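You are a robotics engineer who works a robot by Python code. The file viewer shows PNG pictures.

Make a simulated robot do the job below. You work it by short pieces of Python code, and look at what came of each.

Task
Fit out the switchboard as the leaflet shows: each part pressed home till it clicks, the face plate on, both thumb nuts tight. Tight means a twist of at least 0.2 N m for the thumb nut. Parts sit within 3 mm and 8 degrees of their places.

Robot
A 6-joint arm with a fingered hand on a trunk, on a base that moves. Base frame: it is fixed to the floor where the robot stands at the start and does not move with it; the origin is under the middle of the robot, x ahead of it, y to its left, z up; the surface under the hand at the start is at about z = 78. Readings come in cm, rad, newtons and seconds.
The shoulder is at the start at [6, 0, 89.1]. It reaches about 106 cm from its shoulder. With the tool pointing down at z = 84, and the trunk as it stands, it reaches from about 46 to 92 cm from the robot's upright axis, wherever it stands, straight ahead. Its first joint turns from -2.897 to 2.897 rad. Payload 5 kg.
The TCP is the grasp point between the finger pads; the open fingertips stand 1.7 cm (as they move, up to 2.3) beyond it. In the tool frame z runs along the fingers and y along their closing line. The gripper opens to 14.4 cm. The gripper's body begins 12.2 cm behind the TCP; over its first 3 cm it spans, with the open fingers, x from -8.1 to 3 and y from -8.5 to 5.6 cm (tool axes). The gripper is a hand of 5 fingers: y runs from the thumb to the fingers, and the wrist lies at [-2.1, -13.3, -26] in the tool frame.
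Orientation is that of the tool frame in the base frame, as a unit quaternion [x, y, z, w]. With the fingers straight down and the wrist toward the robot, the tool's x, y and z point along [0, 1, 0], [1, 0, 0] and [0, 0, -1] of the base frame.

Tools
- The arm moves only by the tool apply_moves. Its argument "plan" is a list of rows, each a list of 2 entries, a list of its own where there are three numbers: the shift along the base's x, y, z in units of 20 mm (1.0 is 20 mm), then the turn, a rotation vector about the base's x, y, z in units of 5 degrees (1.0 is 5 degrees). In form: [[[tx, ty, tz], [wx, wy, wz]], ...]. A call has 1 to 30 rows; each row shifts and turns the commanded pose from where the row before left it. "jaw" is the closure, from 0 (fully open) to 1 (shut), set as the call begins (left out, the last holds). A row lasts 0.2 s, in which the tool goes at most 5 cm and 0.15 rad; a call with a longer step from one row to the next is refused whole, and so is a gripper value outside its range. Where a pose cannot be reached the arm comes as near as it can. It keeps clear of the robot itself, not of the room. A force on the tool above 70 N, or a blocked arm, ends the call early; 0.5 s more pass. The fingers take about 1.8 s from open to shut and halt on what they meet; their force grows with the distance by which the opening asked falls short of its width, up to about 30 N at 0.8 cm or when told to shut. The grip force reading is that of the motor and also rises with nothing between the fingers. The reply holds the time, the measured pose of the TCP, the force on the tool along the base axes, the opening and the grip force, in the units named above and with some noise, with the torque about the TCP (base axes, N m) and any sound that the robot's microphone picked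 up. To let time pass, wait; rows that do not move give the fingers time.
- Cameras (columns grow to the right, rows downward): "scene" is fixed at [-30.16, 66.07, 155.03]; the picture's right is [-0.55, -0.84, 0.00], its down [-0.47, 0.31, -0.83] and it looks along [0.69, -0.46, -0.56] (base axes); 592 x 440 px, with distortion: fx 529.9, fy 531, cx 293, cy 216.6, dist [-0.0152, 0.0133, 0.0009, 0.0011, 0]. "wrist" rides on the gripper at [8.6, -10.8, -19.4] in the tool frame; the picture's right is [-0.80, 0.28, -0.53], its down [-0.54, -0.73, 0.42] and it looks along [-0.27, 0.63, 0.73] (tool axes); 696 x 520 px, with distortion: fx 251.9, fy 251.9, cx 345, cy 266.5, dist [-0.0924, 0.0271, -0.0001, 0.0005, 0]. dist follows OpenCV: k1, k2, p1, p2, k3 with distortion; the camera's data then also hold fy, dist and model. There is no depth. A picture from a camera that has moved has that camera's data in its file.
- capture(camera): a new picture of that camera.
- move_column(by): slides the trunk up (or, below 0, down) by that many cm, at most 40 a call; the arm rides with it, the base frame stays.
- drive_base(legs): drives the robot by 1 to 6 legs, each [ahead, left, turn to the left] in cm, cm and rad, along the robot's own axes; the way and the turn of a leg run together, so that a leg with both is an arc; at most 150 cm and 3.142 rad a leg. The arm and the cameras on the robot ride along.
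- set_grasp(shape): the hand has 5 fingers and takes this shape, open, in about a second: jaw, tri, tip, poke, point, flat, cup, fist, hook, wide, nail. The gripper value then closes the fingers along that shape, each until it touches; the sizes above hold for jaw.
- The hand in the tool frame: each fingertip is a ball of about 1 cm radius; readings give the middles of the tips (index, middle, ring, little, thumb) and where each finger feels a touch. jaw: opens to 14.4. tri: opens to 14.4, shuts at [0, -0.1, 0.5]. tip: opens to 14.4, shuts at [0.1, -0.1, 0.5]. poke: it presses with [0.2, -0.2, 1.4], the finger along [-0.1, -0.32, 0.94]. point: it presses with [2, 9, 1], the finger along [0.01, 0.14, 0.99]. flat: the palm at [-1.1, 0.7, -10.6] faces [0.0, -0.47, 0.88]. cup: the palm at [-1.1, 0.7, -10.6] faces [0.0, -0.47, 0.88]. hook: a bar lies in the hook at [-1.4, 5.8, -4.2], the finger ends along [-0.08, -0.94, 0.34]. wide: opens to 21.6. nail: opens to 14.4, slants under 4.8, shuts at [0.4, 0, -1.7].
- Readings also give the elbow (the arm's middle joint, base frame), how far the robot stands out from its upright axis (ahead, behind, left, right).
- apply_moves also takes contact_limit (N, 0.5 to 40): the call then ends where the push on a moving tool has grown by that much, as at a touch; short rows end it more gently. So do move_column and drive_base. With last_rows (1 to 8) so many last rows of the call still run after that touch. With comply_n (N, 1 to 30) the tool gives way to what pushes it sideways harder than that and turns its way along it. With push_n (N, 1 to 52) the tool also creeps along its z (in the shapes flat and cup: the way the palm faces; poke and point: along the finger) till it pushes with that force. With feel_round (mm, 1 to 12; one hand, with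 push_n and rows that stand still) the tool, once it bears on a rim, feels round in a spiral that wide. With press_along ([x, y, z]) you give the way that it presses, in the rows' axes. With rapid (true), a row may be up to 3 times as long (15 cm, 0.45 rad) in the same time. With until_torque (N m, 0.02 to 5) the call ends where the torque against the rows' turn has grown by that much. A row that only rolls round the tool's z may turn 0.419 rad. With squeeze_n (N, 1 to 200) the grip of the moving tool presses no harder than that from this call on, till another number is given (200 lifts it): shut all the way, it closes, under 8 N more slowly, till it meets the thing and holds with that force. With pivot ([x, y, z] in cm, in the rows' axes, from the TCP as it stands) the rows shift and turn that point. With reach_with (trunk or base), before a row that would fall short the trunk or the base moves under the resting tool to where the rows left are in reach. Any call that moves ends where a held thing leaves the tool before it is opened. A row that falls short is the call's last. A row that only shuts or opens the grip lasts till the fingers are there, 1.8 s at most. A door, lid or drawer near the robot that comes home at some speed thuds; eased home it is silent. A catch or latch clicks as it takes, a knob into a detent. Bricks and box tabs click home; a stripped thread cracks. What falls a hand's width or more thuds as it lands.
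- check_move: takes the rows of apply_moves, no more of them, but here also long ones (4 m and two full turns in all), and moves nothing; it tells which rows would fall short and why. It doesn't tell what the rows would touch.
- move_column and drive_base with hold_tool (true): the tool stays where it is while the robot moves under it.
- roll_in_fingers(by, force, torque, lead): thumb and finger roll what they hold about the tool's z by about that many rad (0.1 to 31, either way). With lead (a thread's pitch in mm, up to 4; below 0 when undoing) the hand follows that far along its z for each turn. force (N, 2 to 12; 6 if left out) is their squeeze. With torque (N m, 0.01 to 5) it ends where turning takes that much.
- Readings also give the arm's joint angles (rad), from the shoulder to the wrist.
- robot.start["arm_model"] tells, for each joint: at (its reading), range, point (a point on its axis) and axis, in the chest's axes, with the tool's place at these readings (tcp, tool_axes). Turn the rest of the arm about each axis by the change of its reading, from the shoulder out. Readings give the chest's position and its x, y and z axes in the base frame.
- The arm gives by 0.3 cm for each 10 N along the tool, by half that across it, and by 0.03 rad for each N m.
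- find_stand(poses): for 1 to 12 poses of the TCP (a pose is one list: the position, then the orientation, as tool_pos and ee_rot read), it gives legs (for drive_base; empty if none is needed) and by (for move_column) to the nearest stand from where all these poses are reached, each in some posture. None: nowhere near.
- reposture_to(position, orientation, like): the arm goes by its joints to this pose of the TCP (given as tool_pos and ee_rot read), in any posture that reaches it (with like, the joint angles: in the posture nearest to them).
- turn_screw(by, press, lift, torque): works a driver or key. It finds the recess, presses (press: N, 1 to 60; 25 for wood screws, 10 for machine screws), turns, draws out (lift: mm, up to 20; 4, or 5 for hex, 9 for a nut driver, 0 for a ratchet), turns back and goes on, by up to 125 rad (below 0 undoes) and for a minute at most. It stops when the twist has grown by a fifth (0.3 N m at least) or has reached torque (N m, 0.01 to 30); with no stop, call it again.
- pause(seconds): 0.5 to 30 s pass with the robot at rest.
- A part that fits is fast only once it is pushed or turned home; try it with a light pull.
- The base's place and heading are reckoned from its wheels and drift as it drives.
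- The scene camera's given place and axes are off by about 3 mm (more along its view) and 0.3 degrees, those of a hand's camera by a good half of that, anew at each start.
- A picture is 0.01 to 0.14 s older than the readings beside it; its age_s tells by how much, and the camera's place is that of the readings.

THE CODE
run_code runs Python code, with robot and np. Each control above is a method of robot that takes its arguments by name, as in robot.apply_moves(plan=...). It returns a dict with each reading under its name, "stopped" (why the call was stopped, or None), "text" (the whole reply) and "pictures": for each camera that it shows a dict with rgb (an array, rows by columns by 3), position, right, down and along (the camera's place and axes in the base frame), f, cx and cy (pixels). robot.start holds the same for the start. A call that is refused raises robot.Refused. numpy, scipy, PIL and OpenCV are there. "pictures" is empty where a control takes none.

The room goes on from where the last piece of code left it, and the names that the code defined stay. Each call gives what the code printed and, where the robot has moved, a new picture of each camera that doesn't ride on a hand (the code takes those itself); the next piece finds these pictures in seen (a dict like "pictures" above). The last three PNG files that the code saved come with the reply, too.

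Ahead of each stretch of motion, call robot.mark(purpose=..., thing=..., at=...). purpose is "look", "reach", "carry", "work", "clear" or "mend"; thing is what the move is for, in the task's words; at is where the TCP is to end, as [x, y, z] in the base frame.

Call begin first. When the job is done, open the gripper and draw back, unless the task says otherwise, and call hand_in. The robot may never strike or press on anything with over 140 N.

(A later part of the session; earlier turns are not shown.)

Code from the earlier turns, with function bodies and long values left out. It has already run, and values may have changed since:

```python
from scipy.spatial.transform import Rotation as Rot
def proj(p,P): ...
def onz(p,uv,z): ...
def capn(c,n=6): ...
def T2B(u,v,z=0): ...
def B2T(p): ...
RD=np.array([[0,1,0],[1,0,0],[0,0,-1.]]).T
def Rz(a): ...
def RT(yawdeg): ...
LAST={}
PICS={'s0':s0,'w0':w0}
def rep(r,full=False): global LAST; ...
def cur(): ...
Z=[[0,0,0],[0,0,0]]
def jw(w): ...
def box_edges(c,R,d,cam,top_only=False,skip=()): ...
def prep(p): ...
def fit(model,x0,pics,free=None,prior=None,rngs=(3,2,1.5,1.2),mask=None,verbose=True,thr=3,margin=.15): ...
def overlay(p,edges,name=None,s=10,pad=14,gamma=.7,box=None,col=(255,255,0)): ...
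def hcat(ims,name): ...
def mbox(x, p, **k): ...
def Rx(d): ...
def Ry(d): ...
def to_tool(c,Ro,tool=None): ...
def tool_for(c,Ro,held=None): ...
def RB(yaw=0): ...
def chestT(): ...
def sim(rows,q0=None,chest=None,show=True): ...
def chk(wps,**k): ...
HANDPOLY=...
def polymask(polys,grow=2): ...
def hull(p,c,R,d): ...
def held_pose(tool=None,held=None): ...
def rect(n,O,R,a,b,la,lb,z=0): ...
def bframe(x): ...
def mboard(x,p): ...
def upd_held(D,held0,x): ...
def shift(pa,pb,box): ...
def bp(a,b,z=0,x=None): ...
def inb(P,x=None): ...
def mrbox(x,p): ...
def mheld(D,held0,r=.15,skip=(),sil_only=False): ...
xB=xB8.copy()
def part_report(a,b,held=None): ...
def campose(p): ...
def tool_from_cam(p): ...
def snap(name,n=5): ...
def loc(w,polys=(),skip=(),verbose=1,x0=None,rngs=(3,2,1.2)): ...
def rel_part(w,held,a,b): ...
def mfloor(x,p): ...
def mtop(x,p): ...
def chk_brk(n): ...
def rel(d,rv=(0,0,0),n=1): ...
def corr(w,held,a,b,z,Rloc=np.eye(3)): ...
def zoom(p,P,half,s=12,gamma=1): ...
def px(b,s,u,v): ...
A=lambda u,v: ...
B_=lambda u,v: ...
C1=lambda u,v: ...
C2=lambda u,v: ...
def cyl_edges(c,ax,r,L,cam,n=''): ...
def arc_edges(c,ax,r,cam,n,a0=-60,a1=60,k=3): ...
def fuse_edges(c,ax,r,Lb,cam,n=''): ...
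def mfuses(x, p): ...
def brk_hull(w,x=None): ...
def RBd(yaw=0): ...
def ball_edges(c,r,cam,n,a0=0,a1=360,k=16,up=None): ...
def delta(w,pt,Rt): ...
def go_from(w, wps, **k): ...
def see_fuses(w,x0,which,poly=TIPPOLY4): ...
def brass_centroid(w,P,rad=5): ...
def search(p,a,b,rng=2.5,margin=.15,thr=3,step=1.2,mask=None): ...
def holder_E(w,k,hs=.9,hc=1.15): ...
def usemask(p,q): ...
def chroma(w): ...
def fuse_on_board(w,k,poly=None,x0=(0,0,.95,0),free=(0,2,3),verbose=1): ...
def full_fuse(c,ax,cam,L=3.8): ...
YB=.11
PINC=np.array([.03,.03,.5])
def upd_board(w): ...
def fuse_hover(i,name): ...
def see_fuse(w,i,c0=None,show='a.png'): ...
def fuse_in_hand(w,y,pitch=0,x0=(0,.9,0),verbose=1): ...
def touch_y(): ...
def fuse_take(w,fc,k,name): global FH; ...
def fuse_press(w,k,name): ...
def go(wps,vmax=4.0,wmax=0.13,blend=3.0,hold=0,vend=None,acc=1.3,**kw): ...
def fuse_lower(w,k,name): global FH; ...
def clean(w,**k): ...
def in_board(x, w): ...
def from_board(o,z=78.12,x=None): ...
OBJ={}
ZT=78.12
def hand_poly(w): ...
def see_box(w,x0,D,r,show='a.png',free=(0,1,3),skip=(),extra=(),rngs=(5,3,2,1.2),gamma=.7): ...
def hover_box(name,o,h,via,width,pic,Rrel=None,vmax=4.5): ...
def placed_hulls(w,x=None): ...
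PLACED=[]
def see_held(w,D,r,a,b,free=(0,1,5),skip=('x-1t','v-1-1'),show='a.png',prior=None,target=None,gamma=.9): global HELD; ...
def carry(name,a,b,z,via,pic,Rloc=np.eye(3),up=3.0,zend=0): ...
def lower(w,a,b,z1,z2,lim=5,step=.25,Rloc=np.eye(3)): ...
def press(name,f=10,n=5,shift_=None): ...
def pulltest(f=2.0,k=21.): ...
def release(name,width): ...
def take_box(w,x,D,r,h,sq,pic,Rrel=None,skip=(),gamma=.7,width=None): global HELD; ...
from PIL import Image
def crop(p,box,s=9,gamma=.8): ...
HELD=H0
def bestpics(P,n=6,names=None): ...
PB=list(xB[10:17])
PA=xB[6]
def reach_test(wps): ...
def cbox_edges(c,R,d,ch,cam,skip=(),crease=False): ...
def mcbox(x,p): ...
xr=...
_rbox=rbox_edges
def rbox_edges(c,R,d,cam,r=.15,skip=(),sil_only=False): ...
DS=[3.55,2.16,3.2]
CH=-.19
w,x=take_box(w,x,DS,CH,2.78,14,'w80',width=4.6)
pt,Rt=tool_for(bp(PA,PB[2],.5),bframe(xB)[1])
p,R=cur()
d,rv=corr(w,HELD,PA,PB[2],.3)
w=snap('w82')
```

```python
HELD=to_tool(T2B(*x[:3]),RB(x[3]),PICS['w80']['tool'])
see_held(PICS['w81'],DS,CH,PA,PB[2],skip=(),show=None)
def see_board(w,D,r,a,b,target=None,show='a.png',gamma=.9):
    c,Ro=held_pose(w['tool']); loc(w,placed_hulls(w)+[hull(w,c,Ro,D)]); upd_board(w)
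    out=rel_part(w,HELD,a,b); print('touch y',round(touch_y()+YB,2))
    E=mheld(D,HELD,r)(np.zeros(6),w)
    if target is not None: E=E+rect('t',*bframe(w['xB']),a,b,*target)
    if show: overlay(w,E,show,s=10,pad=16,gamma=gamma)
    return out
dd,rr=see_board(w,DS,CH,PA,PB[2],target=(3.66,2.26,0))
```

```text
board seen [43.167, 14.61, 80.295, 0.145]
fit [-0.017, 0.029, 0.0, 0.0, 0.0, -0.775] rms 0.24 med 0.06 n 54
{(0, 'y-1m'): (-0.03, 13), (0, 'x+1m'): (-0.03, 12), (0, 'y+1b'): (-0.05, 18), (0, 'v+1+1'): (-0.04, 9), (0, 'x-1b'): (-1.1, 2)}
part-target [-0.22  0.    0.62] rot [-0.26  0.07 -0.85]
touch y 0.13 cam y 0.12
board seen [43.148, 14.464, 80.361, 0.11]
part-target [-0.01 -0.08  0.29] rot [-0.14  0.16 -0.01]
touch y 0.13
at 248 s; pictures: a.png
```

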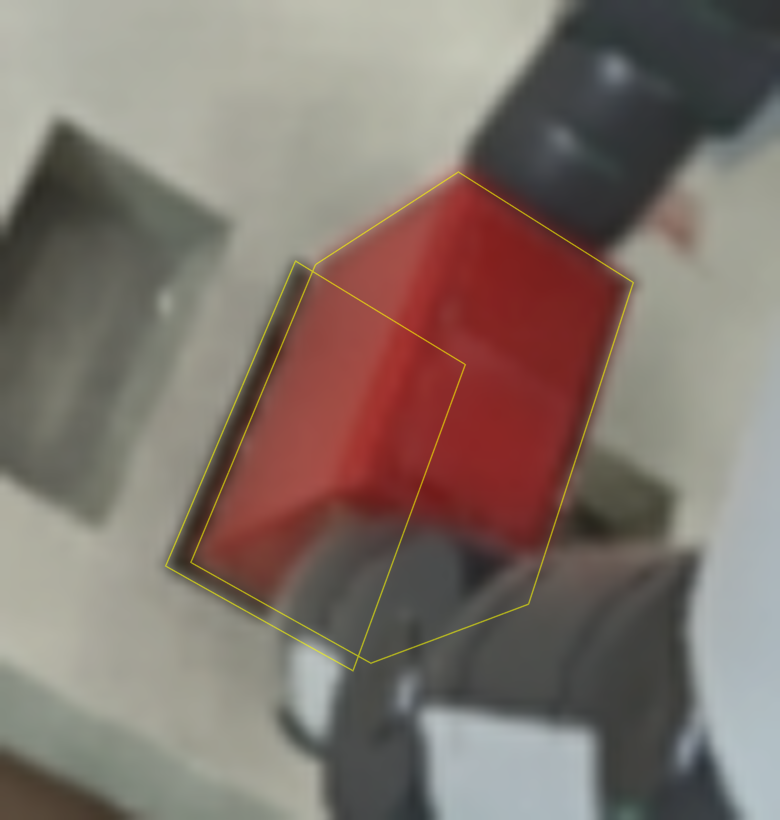

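```python
def stroke(name,w,a,b,depth,f=10,n=7,k=1.0,Rloc=np.eye(3),turn=False):
    d,rv=corr(w,HELD,a,b,0,Rloc); d=d*k
    robot.mark(purpose='work',thing=name,at=(cur()[0]+[d[0],d[1],-depth]).tolist())
    return rep(robot.apply_moves(plan=rel([d[0],d[1],0],[0,0,rv[2] if turn else 0],1)+[Z]*n,push_n=f,press_along=[0,0,-1]))
stroke('red switch',w,PA,PB[2],1.7)
w=snap('w83')
dd,rr=see_board(w,DS,CH,PA,PB[2],target=(3.66,2.26,0))
```

```text
t249.6 B [35.6  24.55 82.23] T [38.47 19.76 82.23] F [-1.9, -3.1, 11.9] M [-0.02, 0.03, -0.08] w 3.19 g 14.0 | mean force: [-0.42, -0.92, 4.56] ; touch: [[0.08, 1.79, 0.52], -, -, -, [-0.14, -1.78, 0.35]] ; joints allow a turn about the tool's z of: [3.316, -0.349] ; heard: snap
board seen [43.157, 14.555, 80.339, 0.081]
part-target [-0.02  0.09 -1.41] rot [ 0.13 -0.02 -0.07]
touch y 0.12
at 250 s; pictures: scene, a.png
```

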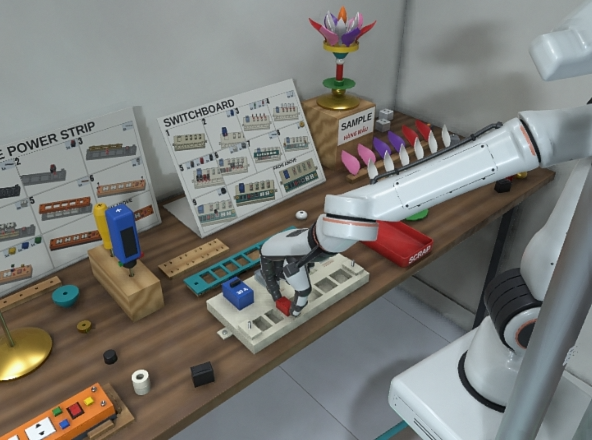

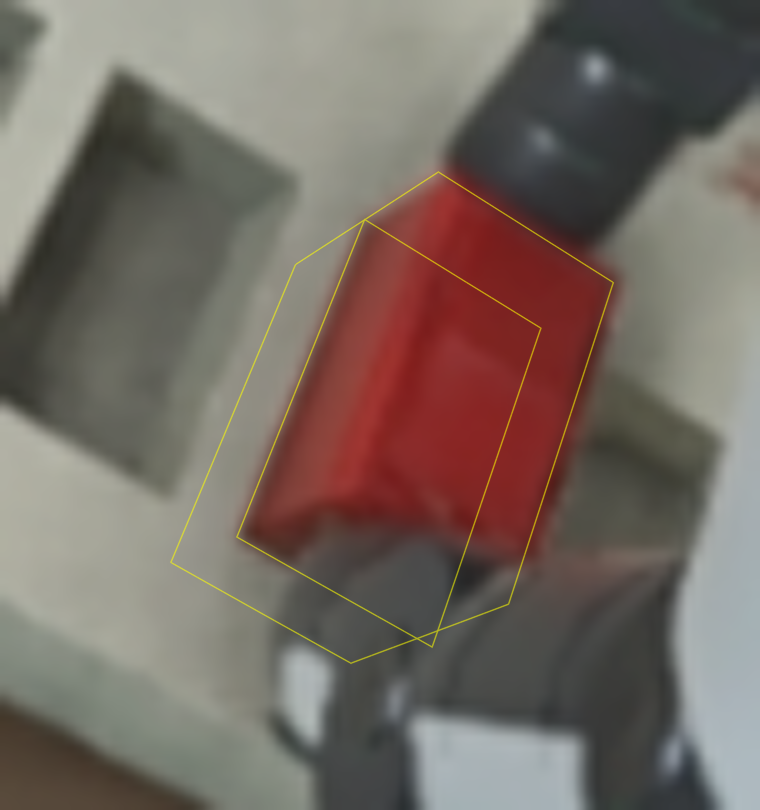

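```python
DSP=[3.55,2.16,1.8]
PLACED.append((PA,PB[2],DSP))
release('red switch',4.5)
p,R=cur()
q=clean(PICS['w57']); q['mask']=polymask(hand_poly(q),1)
xs1=fit(mrbox,np.r_[36.3,40.7,ZT,72,DS,CH],[q],free=(0,1,3),mask=usemask,rngs=(5,3,2,1.2),verbose=2)
OBJ['sw1']=in_board(xs1) if False else OBJ['sw1']; print(from_board(OBJ['sw1']))
w,x0=hover_box('black switch',OBJ['sw1'],5.6,[(p+[0,0,5],R),(T2B(39,33,88.5),RT(35))],5.2,'w84')
x=see_box(w,x0,DS,CH,gamma=.5)
```

```text
t250.7 B [35.65 24.54 82.23] T [38.51 19.74 82.23] F [0.2, -0.5, 0.4] M [0.03, -0.02, -0.02] w 4.39 g 0.0 | mean force: [0.02, -0.53, 1.04] ; joints allow a turn about the tool's z of: [3.316, -0.349]
fit [36.284, 40.781, 78.12, 71.957, 3.55, 2.16, 3.2, -0.19] rms 0.15 med 0.08 n 99
{(0, 'y-1m'): (-0.04, 27), (0, 'v-1-1'): (0.02, 6), (0, 'x+1m'): (0.08, 17), (0, 'y+1b'): (0.01, 26), (0, 'v+1+1'): (0.02, 8), (0, 'x-1b'): (0.19, 15)}
[36.41 40.69 78.12 71.51]
t253.9 B [30.69 44.78 84.3 ] T [36.2  40.45 84.3 ] F [0.0, -0.6, 0.5] M [0.01, -0.01, 0.03] w 5.32 g 0.1 | joints allow a turn about the tool's z of: [0.175, -1.745]
fit [36.392, 40.8, 78.12, 71.607, 3.55, 2.16, 3.2, -0.19] rms 0.19 med 0.19 n 65
{(0, 'y-1m'): (0.14, 18), (0, 'x+1m'): (0.2, 11), (0, 'y+1b'): (0.19, 17), (0, 'v+1+1'): (-0.03, 8), (0, 'x-1b'): (0.19, 11)}
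in tool [0.14 0.29 6.17] yaw err [-0.01  0.15 -0.19]
at 254 s; pictures: scene, a.png
```

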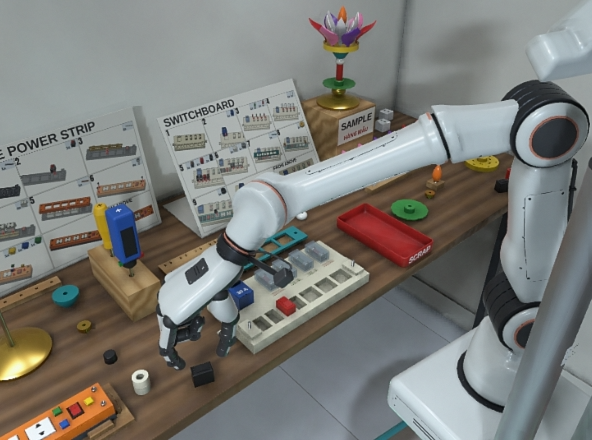

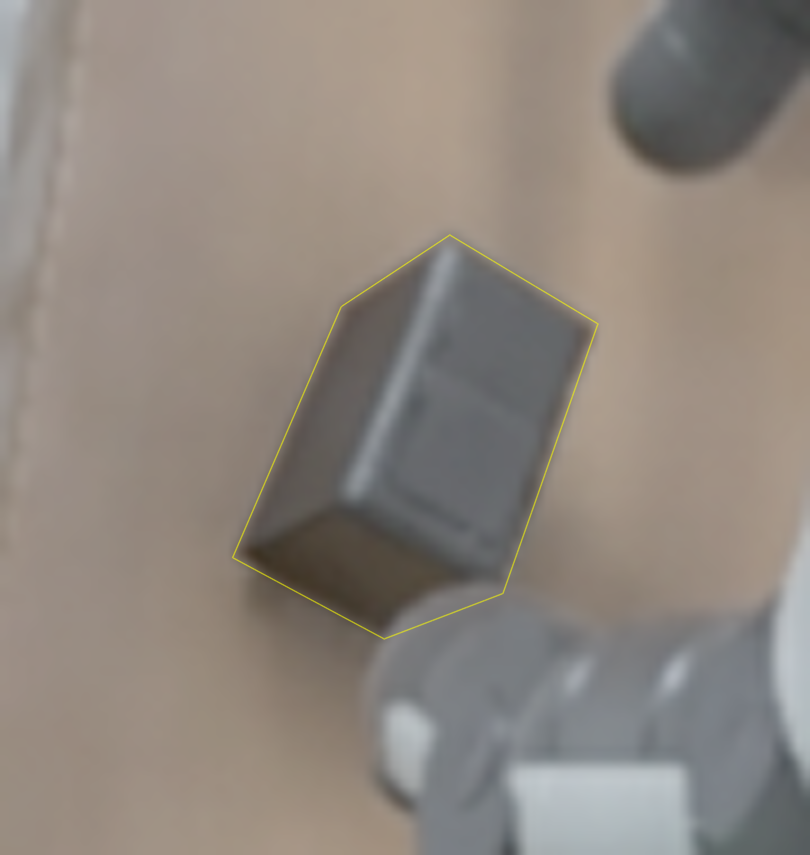

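```python
w,x=take_box(w,x,DS,CH,2.76,14,'w85',width=4.6,gamma=.5)
Image.open('a.png').save('b.png')
assert LAST['width']>2.9 and LAST['grip_force']>10
p,R=cur()
w=carry('black switch',PA,PB[1],.45,[(p+[0,0,7],R),(T2B(38.5,31,89.5),RT(25))],'w86',up=4.0,zend=-1.4)
H0=HELD
see_held(w,DS,CH,PA,PB[1],skip=('y+1b','x-1b'),target=(3.66,2.26,0),gamma=.6)
```

```text
t255.5 B [30.73 45.18 81.35] T [36.29 40.85 81.35] F [-0.8, 0.0, 0.9] M [0.04, -0.05, -0.04] w 4.52 g 0.0 | joints allow a turn about the tool's z of: [0.0, -1.745]
t257.0 B [30.73 45.17 81.37] T [36.29 40.84 81.37] F [0.2, -0.1, -0.5] M [0.02, 0.04, 0.03] w 3.19 g 14.2 | mean force: [0.02, 0.32, 0.05] ; touch: [[0.0, 1.81, 0.63], -, -, -, [0.04, -1.81, 0.39]] ; joints allow a turn about the tool's z of: [0.0, -1.745]
fit [36.205, 40.829, 78.12, 73.481, 3.55, 2.16, 3.2, -0.19] rms 0.27 med 0.13 n 55
{(0, 'y-1m'): (0.05, 14), (0, 'x+1m'): (0.11, 12), (0, 'y+1b'): (0.33, 19), (0, 'v+1+1'): (0.2, 9), (0, 'x-1b'): (-0.82, 1)}
in tool [ 0.09 -0.02  3.25] yaw err [ 0.17  0.24 -2.21]
HELD [ 0.09 -0.02  3.25] touch y 0.11
t260.7 B [35.4  27.15 84.18] T [38.6  22.36 84.18] F [-0.3, -0.7, -1.3] M [-0.03, -0.02, 0.03] w 3.19 g 14.2 | touch: [[-0.09, 1.82, 0.5], -, -, -, [0.0, -1.71, 0.44]] ; joints allow a turn about the tool's z of: [3.142, -0.524]
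board seen [43.191, 14.558, 80.304, 0.108]
fit [0.05, 0.064, 0.0, 0.0, 0.0, -3.776] rms 0.19 med 0.14 n 34
{(0, 'y-1m'): (-0.01, 13), (0, 'x+1m'): (-0.08, 12), (0, 'v+1+1'): (-0.05, 9)}
part-target [0.13 0.   0.51] rot [ 0.01  0.06 -3.31]
touch y 0.17 cam y 0.04
at 261 s; pictures: scene, b.png, a.png
```

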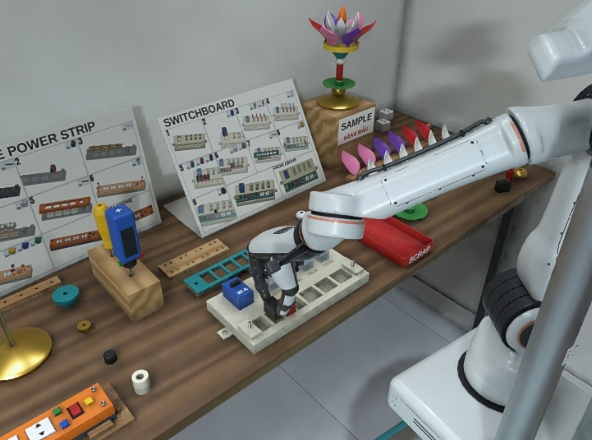

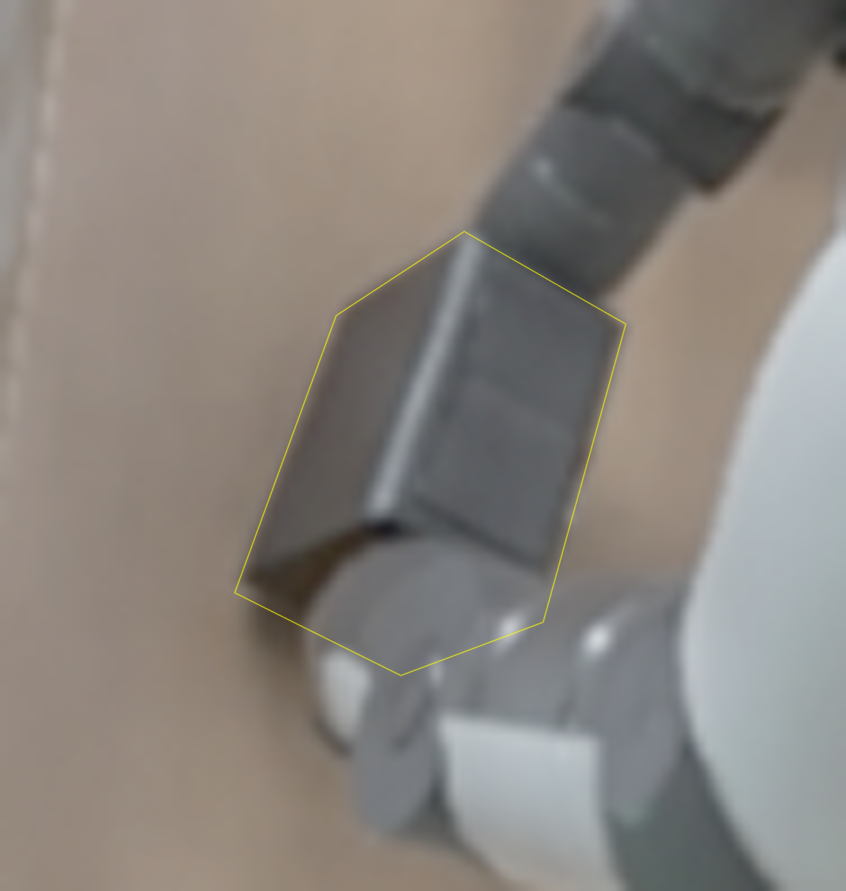

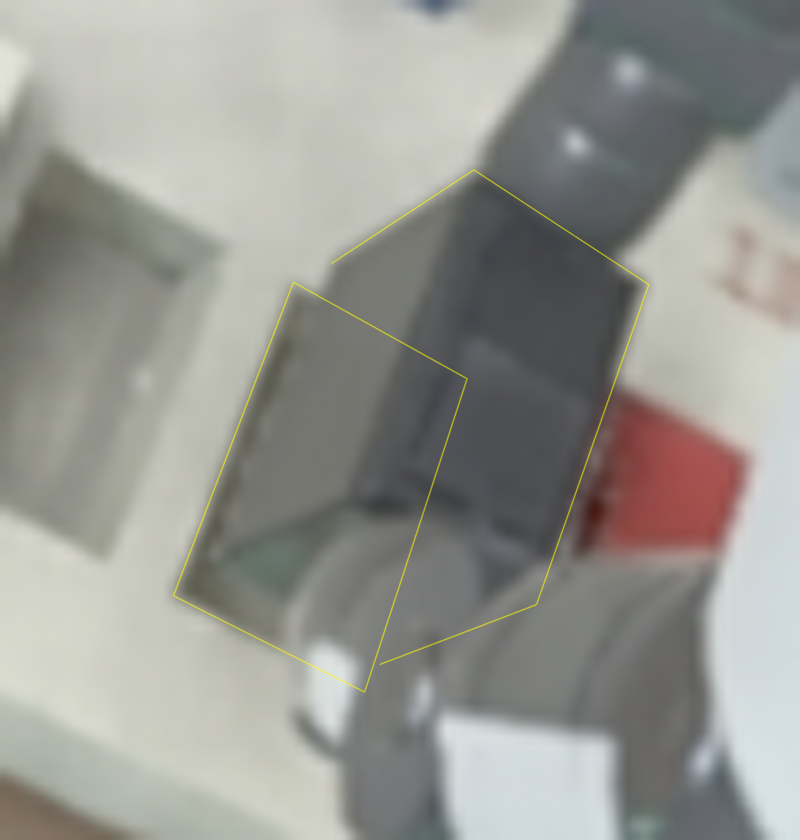

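```python
c,Ro=held_pose(w['tool']); u,v=proj(w,c+[0,0,1.6]).ravel().astype(int); bx=(u-30,v-34,u+30,v+30)
H1=HELD
def held_ov(p,held,D,r,bx,gamma=.5,s=11): return overlay(p,mheld(D,held,r)(np.zeros(6),p),s=s,gamma=gamma,box=bx)
hcat([crop(PICS['w85'],bx,11,.5),crop(w,bx,11,.5),crop(PICS['w82'],bx,11,.5)],'b.png')
hcat([held_ov(w,H0,DS,CH,bx),held_ov(w,H1,DS,CH,bx)],'a.png')
for H in(H0,H1): print(H[0],np.degrees(Rot.from_matrix(RD@H[1]).as_rotvec()))
```

```text
[ 0.09 -0.02  3.25] [-0.26  0.13  2.21]
[0.16 0.03 3.25] [-0.27  0.12 -1.57]
at 261 s; pictures: b.png, a.png
```

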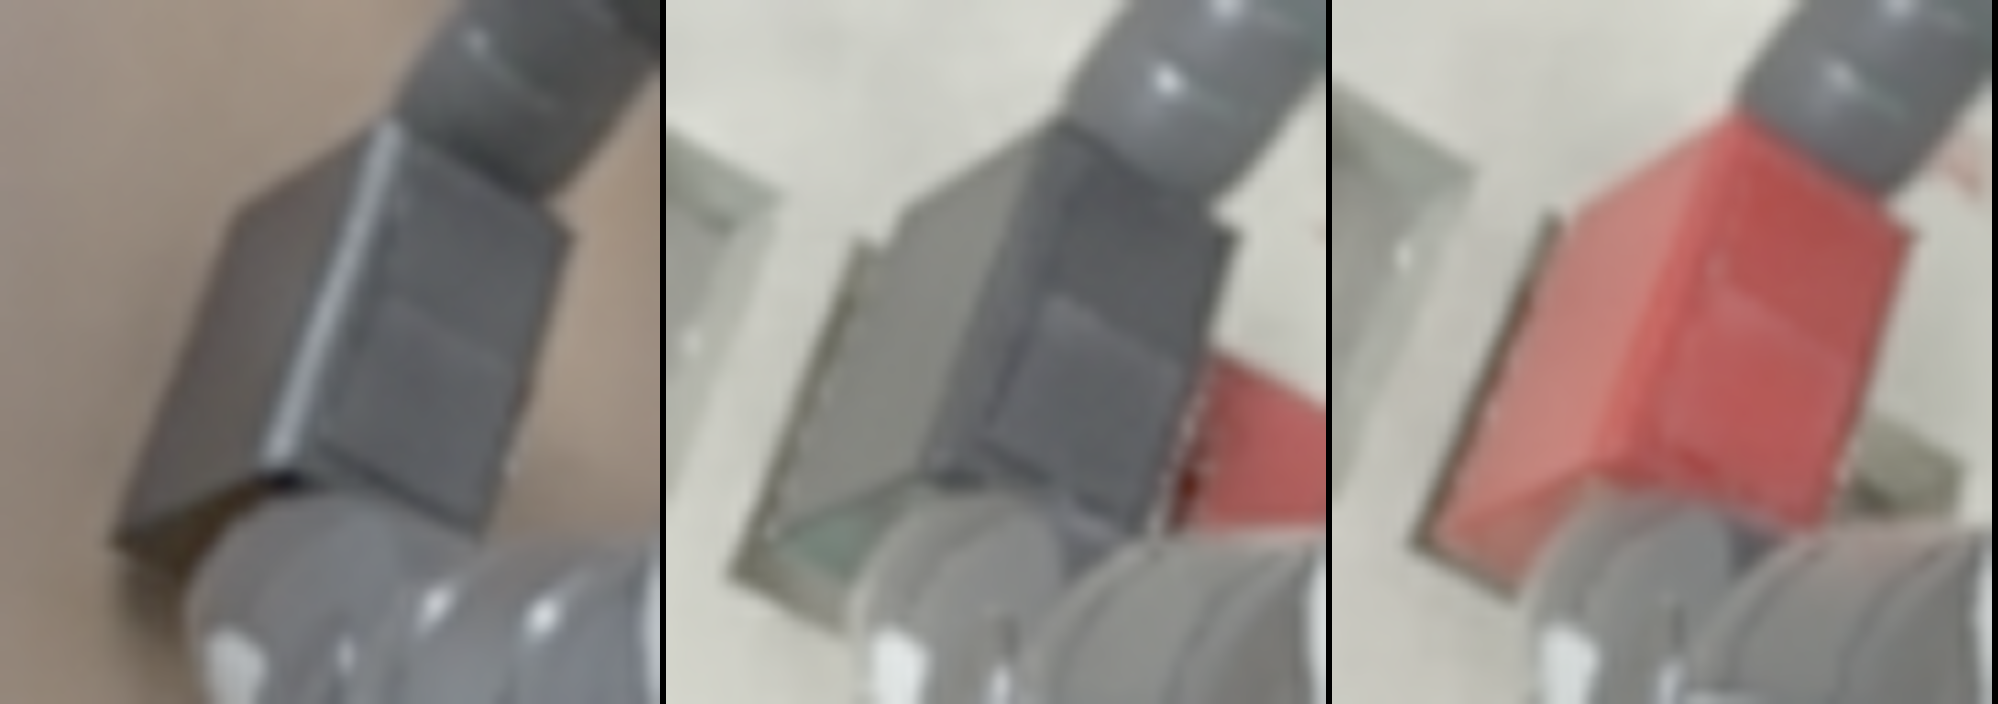

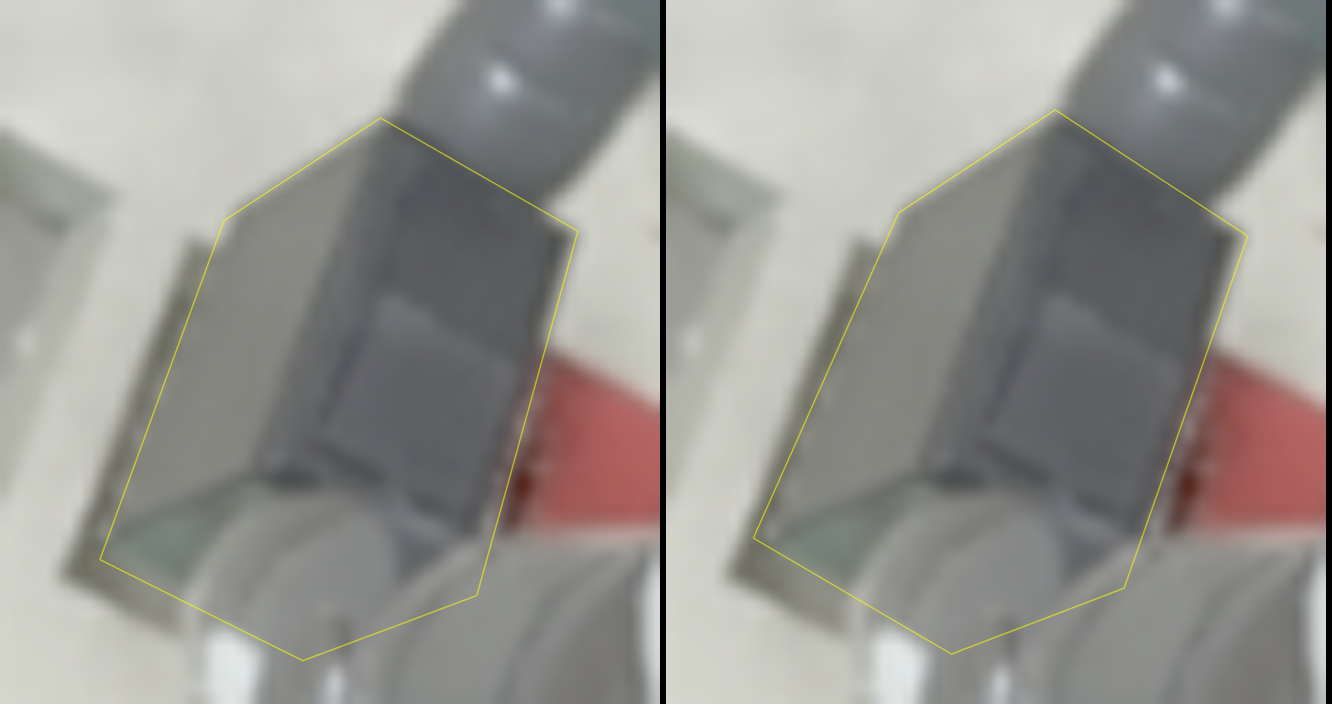

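```python
HELD=(np.array([.10,.06,3.25]),RD.T@Rz(np.radians(1.1)))
dd,rr=see_board(w,DS,CH,PA,PB[1],target=(3.66,2.26,0),show=None)
d,rv=corr(w,HELD,PA,PB[1],.28); print(d,rv)
rep(robot.apply_moves(plan=rel(d,rv,2),contact_limit=4))
w=snap('w87')
dd,rr=see_board(w,DS,CH,PA,PB[1],target=(3.66,2.26,0),gamma=.6,show='b.png')
if np.abs(dd[:2]).max()<.13:
    stroke('black switch',w,PA,PB[1],1.7,k=.8)
    w=snap('w88')
    dd,rr=see_board(w,DS,CH,PA,PB[1],target=(3.66,2.26,0),gamma=.6)
```

```text
board seen [43.191, 14.558, 80.304, 0.108]
part-target [ 0.16 -0.06  0.52] rot [ 0.28 -0.08 -0.65]
touch y 0.17
[-0.16  0.05 -0.24] [-0.28  0.04  0.65]
t261.4 B [35.35 27.32 83.83] T [38.57 22.54 83.83] F [0.3, 0.6, -1.0] M [-0.01, -0.01, 0.02] w 3.19 g 14.2 | touch: [[-0.09, 1.8, 0.43], -, -, -, [-0.09, -1.83, 0.42]] ; joints allow a turn about the tool's z of: [3.142, -0.524]
board seen [43.113, 14.558, 80.381, 0.184]
part-target [ 0.02 -0.    0.25] rot [-0.39 -0.09 -0.14]
touch y 0.09
t263.2 B [35.39 27.45 83.55] T [38.63 22.66 83.55] F [-1.9, -2.1, 8.5] M [-0.01, 0.06, 0.0] w 3.19 g 13.7 | mean force: [-2.09, -1.56, 9.7] ; touch: [[0.02, 1.81, 0.52], -, -, -, [0.0, -1.78, 0.35]] ; joints allow a turn about the tool's z of: [3.142, -0.524]
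board seen [42.988, 14.649, 80.469, 0.036]
part-target [ 0.06  0.05 -0.04] rot [-0.22 -0.16 -0.12]
touch y 0.12
at 263 s; pictures: scene, b.png, a.png
```

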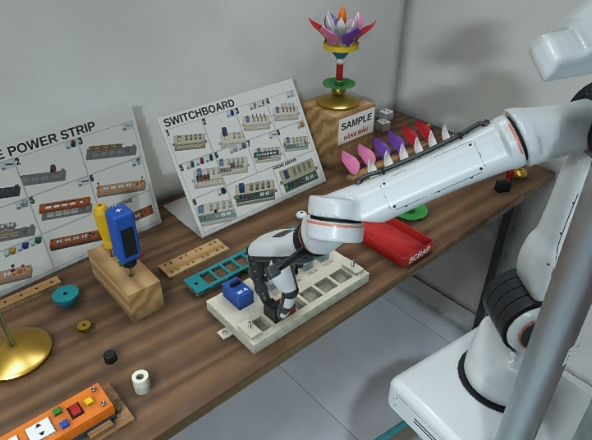

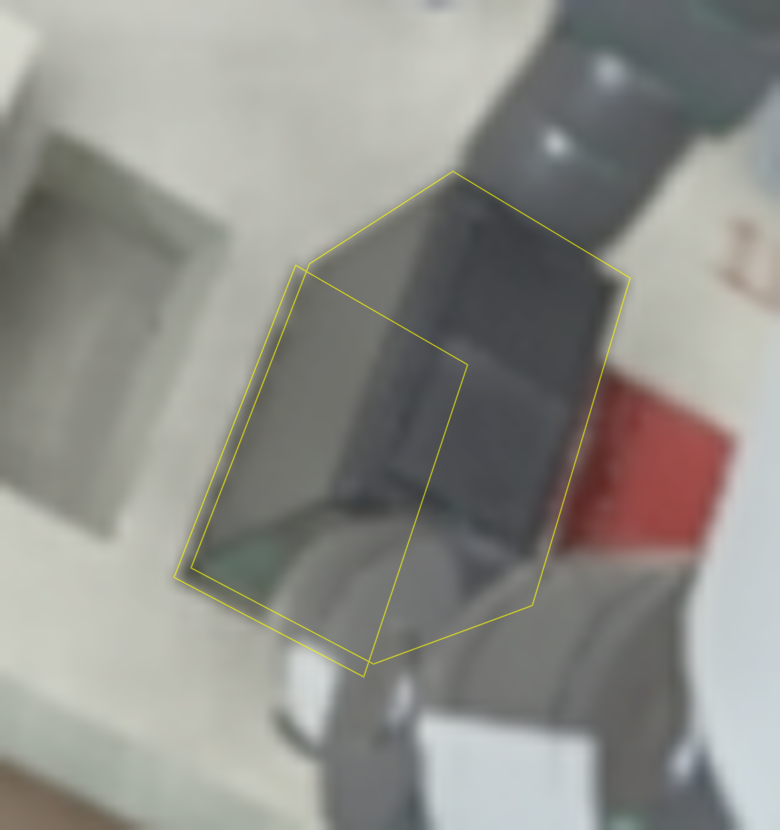

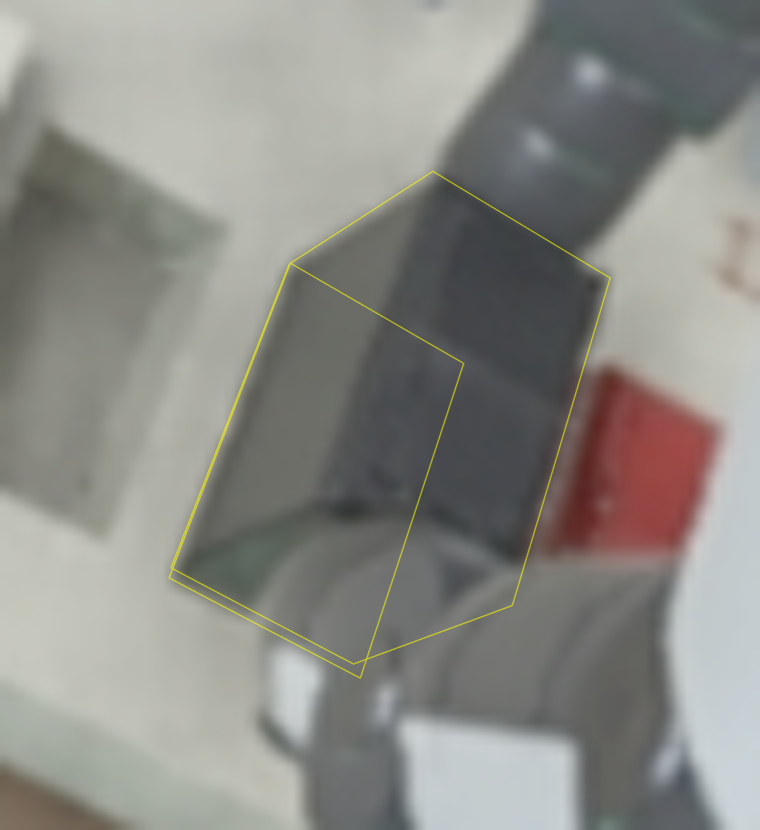

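```python
robot.mark(purpose='work',thing='black switch',at=(cur()[0]+[-.07,-.08,-1.4]).tolist())
rep(robot.apply_moves(plan=rel([0,0,.5],n=1)+rel(T2B(-.08,-.08,0),n=1)))
w=snap('w89')
dd,rr=see_board(w,DS,CH,PA,PB[1],target=(3.66,2.26,0),gamma=.6,show='b.png')
```

```text
t263.8 B [35.25 27.32 83.7 ] T [38.48 22.55 83.7 ] F [0.2, 0.1, 0.7] M [0.0, -0.01, -0.03] w 3.21 g 14.3 | touch: [[-0.06, 1.79, 0.49], -, -, -, [0.0, -1.8, 0.44]] ; joints allow a turn about the tool's z of: [3.142, -0.524]
board seen [43.161, 14.699, 80.33, 0.07]
part-target [-0.01 -0.06  0.11] rot [-0.23 -0.05 -0.06]
touch y 0.1
at 264 s; pictures: scene, b.png
```

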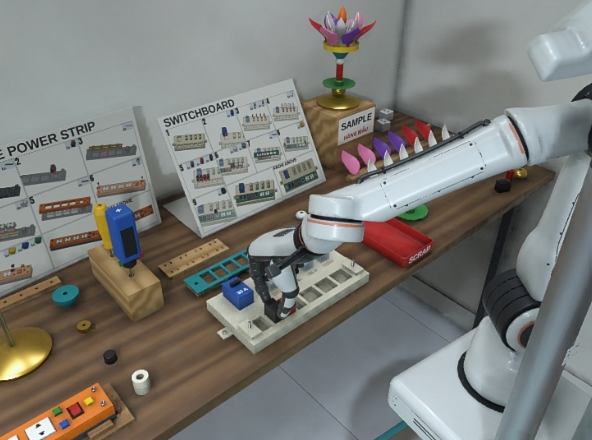

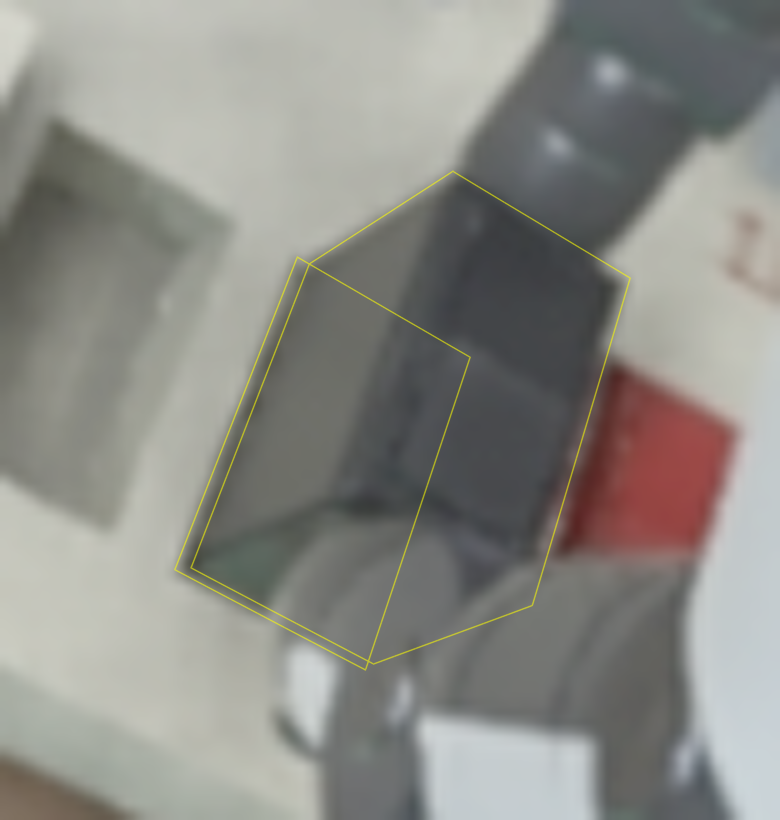

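```python
rep(robot.apply_moves(plan=[Z]*7,push_n=10,press_along=[0,0,-1]))
w=snap('w90')
dd,rr=see_board(w,DS,CH,PA,PB[1],target=(3.66,2.26,0),gamma=.6)
```

```text
t265.4 B [35.35 27.37 82.29] T [38.58 22.59 82.29] F [-0.5, -0.4, 10.5] M [0.0, 0.06, -0.03] w 3.21 g 13.9 | mean force: [-0.32, 0.64, 3.69] ; touch: [[0.05, 1.78, 0.49], -, -, -, [-0.06, -1.74, 0.41]] ; joints allow a turn about the tool's z of: [3.142, -0.349] ; heard: snap
board seen [43.11, 14.552, 80.352, 0.06]
part-target [-0.02  0.   -1.29] rot [-0.2  -0.33 -0.05]
touch y 0.13
at 265 s; pictures: scene, a.png
```

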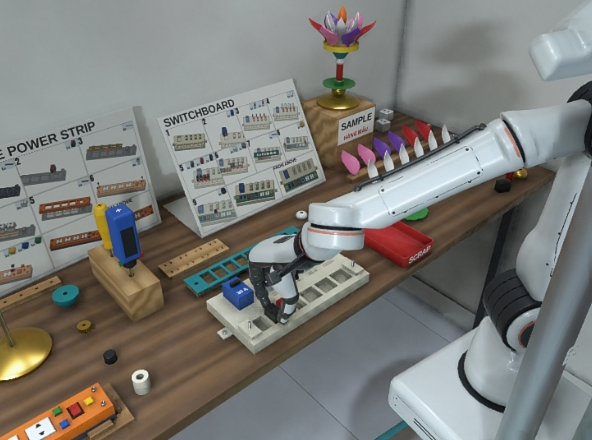

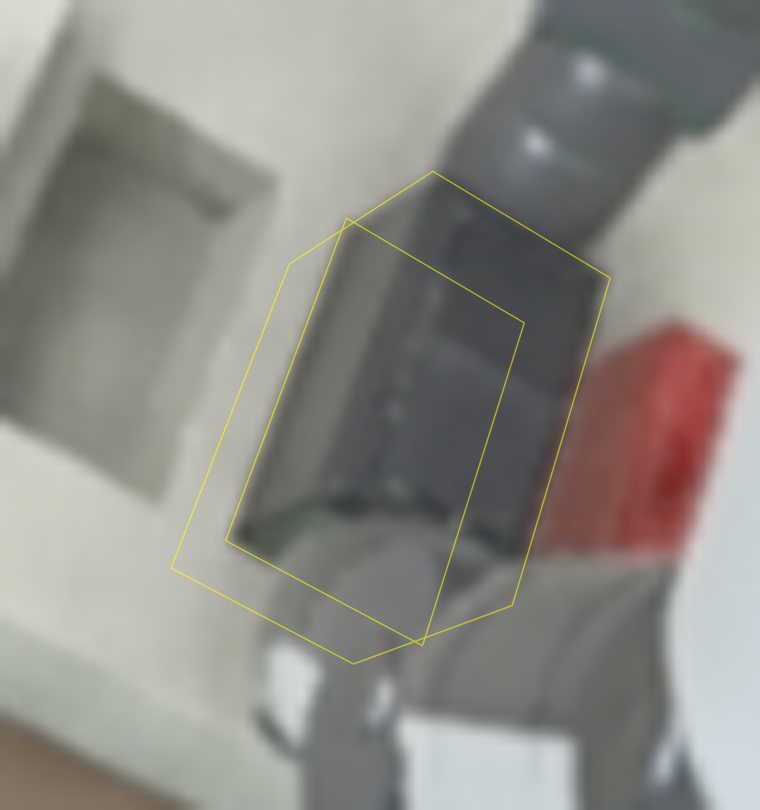

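```python
PLACED.append((PA,PB[1],DSP))
print(bestpics(T2B(37,-58,80),n=20)); print(bestpics(T2B(38,-62.5,81),n=20))
for k in PICS:
    p=PICS[k]
    if 'tool' in p and B2T(p['tool'][0])[1]<-30: print(k,B2T(p['tool'][0]).round(1),end='; ')
ims=[]
for k in ['w70','w71','w74','w75']:
    ims.append(zoom(PICS[k],T2B(37,-61,80),(45,45),5,.6)[0])
hcat(ims,'a.png')
```

```text
[(np.float64(31.8), 'w71', [446.0, 427.0]), (np.float64(33.5), 'w70', [429.0, 426.0]), (np.float64(67.9), 'w0', [411.0, 478.0])]
[(np.float64(35.0), 'w71', [481.0, 433.0]), (np.float64(36.5), 'w70', [463.0, 432.0]), (np.float64(70.5), 'w0', [430.0, 475.0])]
w3 [ 83.  -56.5  95.1]; w4 [ 85.1 -55.5  82. ]; w5 [ 85.1 -55.5  81.9]; w70 [ 40.4 -42.2  82.8]; w71 [ 40.2 -42.3  80.3]; w74 [ 39.8 -49.7  82.7]; w75 [ 40.1 -49.6  80.2];
at 265 s; pictures: a.png
```

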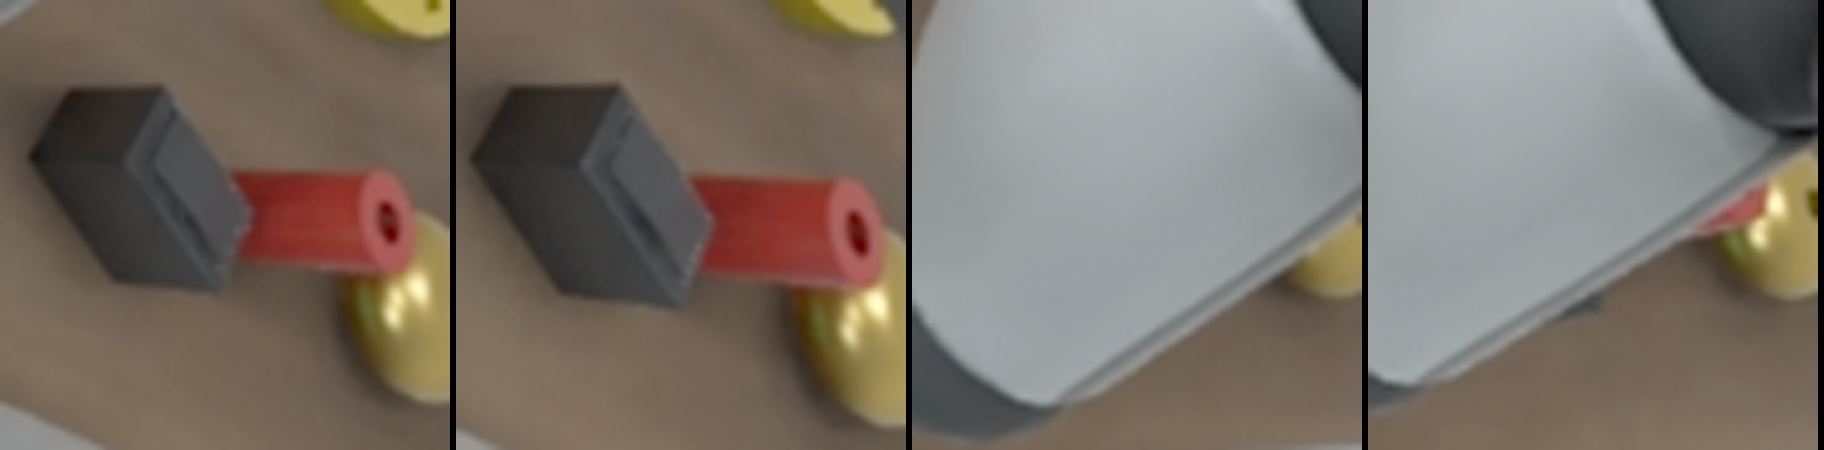

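```python
ps=[clean(PICS[k]) for k in('w70','w71')]
for q in ps: q['mask']=polymask(hand_poly(q),1)
best=None
for y0 in (60,75,90):
    for du in(-.5,0,.5):
        try: xx=fit(mrbox,np.r_[37+du,-58,ZT,y0,DS,CH],ps,free=(0,1,3),mask=usemask,rngs=(8,5,3,2,1.2),verbose=1)
        except Exception as e: print(e)
xs2=xx
S=capn('scene',6)
im,b=zoom(S,T2B(38,-62,80),(35,25),14,.7); Image.fromarray(im).save('b.png'); print(b)
hcat([overlay(q,mrbox(xs2,q),s=8,gamma=.6,pad=40) for q in ps],'a.png')
```

```text
fit [36.877, -58.346, 78.12, 65.781, 3.55, 2.16, 3.2, -0.19] rms 0.62 med 0.51 n 157
fit [36.877, -58.346, 78.12, 65.783, 3.55, 2.16, 3.2, -0.19] rms 0.62 med 0.51 n 157
fit [36.877, -58.346, 78.12, 65.808, 3.55, 2.16, 3.2, -0.19] rms 0.62 med 0.50 n 157
fit [36.877, -58.346, 78.12, 65.726, 3.55, 2.16, 3.2, -0.19] rms 0.62 med 0.50 n 157
fit [36.876, -58.346, 78.12, 65.687, 3.55, 2.16, 3.2, -0.19] rms 0.62 med 0.51 n 157
fit [36.876, -58.346, 78.12, 65.768, 3.55, 2.16, 3.2, -0.19] rms 0.62 med 0.49 n 157
fit [36.876, -58.346, 78.12, 65.68, 3.55, 2.16, 3.2, -0.19] rms 0.62 med 0.51 n 157
fit [36.876, -58.346, 78.12, 65.765, 3.55, 2.16, 3.2, -0.19] rms 0.62 med 0.51 n 157
fit [36.875, -58.345, 78.12, 65.698, 3.55, 2.16, 3.2, -0.19] rms 0.62 med 0.50 n 157
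(472, 154, 542, 204)
at 265 s; pictures: b.png
```

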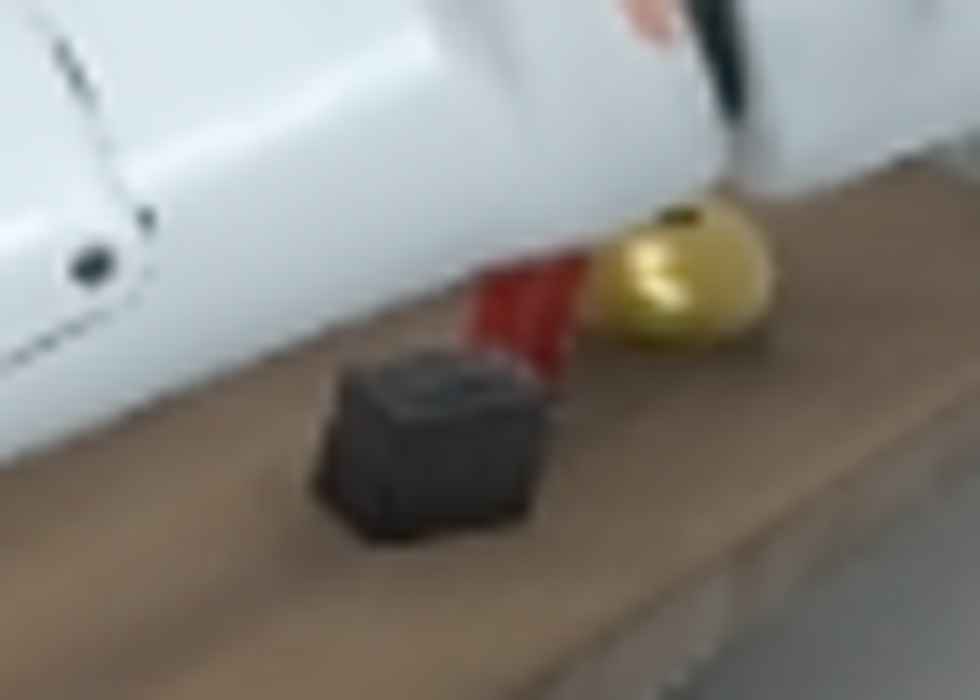

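```python
obs=[]
for k,uv in(('w70',(388,222)),('w71',(402,232))):
    b=zoom(PICS[k],T2B(37,-61,80),(45,45),5,.6)[1]; obs.append((PICS[k],np.array([b[0]+(uv[0]+.5)/5-.5,b[1]+(uv[1]+.5)/5-.5])))
for z in(82.5,83,83.5,84): print(z,[B2T(onz(p,uv,z)[0]).round(2) for p,uv in obs])
i1,b1=zoom(PICS['s0'],T2B(38,-62,80),(25,25),14,.7); i2,b2=zoom(PICS['w0'],T2B(38,-62,80),(25,25),14,.7); print(b1,b2)
hcat([i1,i2],'b.png')
```

```text
82.5 [array([ 38.01, -63.14,  82.5 ]), array([ 37.92, -63.3 ,  82.5 ])]
83 [array([ 37.78, -62.4 ,  83.  ]), array([ 37.66, -62.46,  83.  ])]
83.5 [array([ 37.55, -61.67,  83.5 ]), array([ 37.4 , -61.61,  83.5 ])]
84 [array([ 37.33, -60.93,  84.  ]), array([ 37.14, -60.77,  84.  ])]
(482, 154, 532, 204) (399, 449, 449, 499)
at 265 s; pictures: b.png
```

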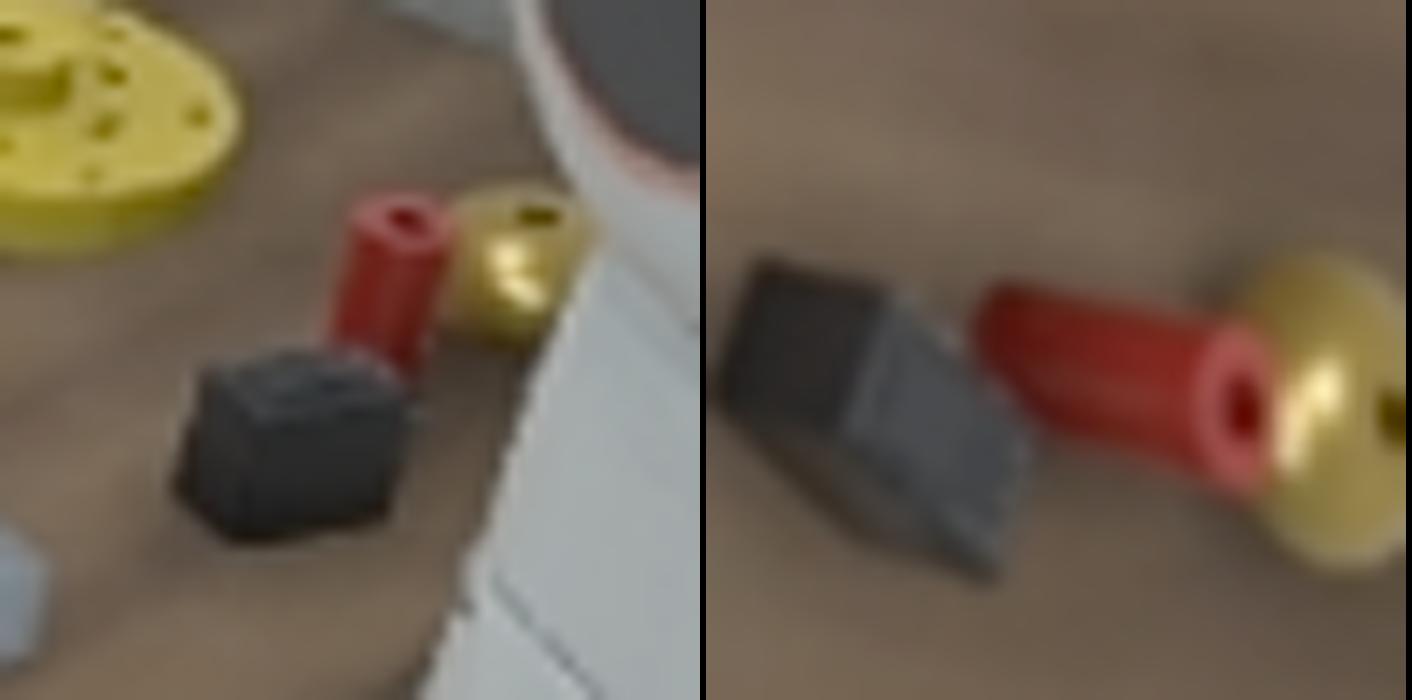

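```python
def mvcyl(x,p):
    c=T2B(x[0],x[1],ZT); ax=np.array([0,0,1.]); cam=p['position']
    E=cyl_edges(c+ax*x[2]*.72,ax,x[3],x[2]*.5,cam)
    E+=arc_edges(c+ax*x[2],ax,x[3],cam,'t',110,250,5)+arc_edges(c+ax*x[2],ax,x[3],cam,'tf',-70,70,5)
    if p.get('base'): E+=arc_edges(c,ax,x[3],cam,'b',*p['base'],3)
    return E
q0=clean(PICS['w0']); q0['mask']=polymask([HANDPOLY],1)
x20=fit(mrbox,xs2,[q0],free=(0,1,3),mask=usemask,rngs=(3,2,1.2),verbose=1)
print(B2T(onz(q0,np.array([399+22.6,449+24.9]),ZT)[0]))
for z in(82.5,83,83.5): print(B2T(onz(q0,np.array([399+(1240-706)/14-.5,449+410/14-.5]),z)[0]), B2T(onz(PICS['s0'],np.array([482+403/14-.5,154+219/14-.5]),z)[0]))
xt=fit(mvcyl,[37.9,-62.6,4.8,1.0],ps,mask=usemask,rngs=(3,2,1.2),verbose=1)
hcat([overlay(q,mvcyl(xt,q)+mrbox(xs2,q),s=8,gamma=.6,pad=10) for q in ps]+[overlay(q0,mvcyl(xt+np.r_[x20[:2]-xs2[:2],0,0],dict(q0,base=(-90,90)))+mrbox(x20,q0),s=14,gamma=.6,pad=10)],'a.png')
```

```text
fit [36.905, -58.198, 78.12, 64.981, 3.55, 2.16, 3.2, -0.19] rms 0.30 med 0.08 n 38
[ 37.9  -63.12  78.12]
[ 37.86 -62.93  82.5 ] [ 38.55 -63.53  82.5 ]
[ 37.89 -62.34  83.  ] [ 38.13 -62.61  83.  ]
[ 37.92 -61.75  83.5 ] [ 37.72 -61.7   83.5 ]
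fit [37.76, -62.778, 4.668, 1.022] rms 0.66 med 0.42 n 85
at 265 s; pictures: none, as the robot has not moved
```

```python
release('black switch',4.5)
p,R=cur()
x0=np.r_[36.88,-58.3,ZT,65.5-180]
Rt=RB(x0[3])@RD; pt=T2B(x0[0],x0[1],ZT+6.3)-Rt@PINC
robot.mark(purpose='reach',thing='black switch',at=(pt-[0,0,3.5]).tolist())
go([(p+[0,0,6],R),(T2B(46,2,90),RT(-20)),(T2B(43,-30,91),RT(-72)),(pt+[0,0,4],Rt),(pt,Rt)],jaw=jw(4.8),squeeze_n=200,vmax=4.9,wmax=.145,blend=3.5,acc=1.6)
w=snap('w91')
x=see_box(w,x0,DS,CH,gamma=.5)
```

```text
t266.5 B [35.35 27.29 82.37] T [38.57 22.51 82.37] F [-0.1, 0.0, 0.1] M [-0.04, 0.01, -0.01] w 4.39 g 0.1 | mean force: [-0.08, -0.39, 0.75] ; joints allow a turn about the tool's z of: [3.142, -0.349]
t271.5 B [ 44.05 -53.08  84.79] T [ 36.85 -58.31  84.79] F [0.4, 0.0, -0.4] M [0.0, 0.01, 0.01] w 4.91 g 0.1 | joints allow a turn about the tool's z of: [1.222, -0.873]
fit [36.912, -58.233, 78.12, -114.534, 3.55, 2.16, 3.2, -0.19] rms 0.29 med 0.31 n 61
{(0, 'y-1m'): (0.34, 14), (0, 'x+1m'): (0.32, 11), (0, 'y+1b'): (0.31, 17), (0, 'v+1+1'): (-0.03, 8), (0, 'x-1b'): (0.32, 11)}
in tool [0.03 0.08 6.73] yaw err [ 0.02 -0.23 -0.22]
at 272 s; pictures: scene, a.png
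```

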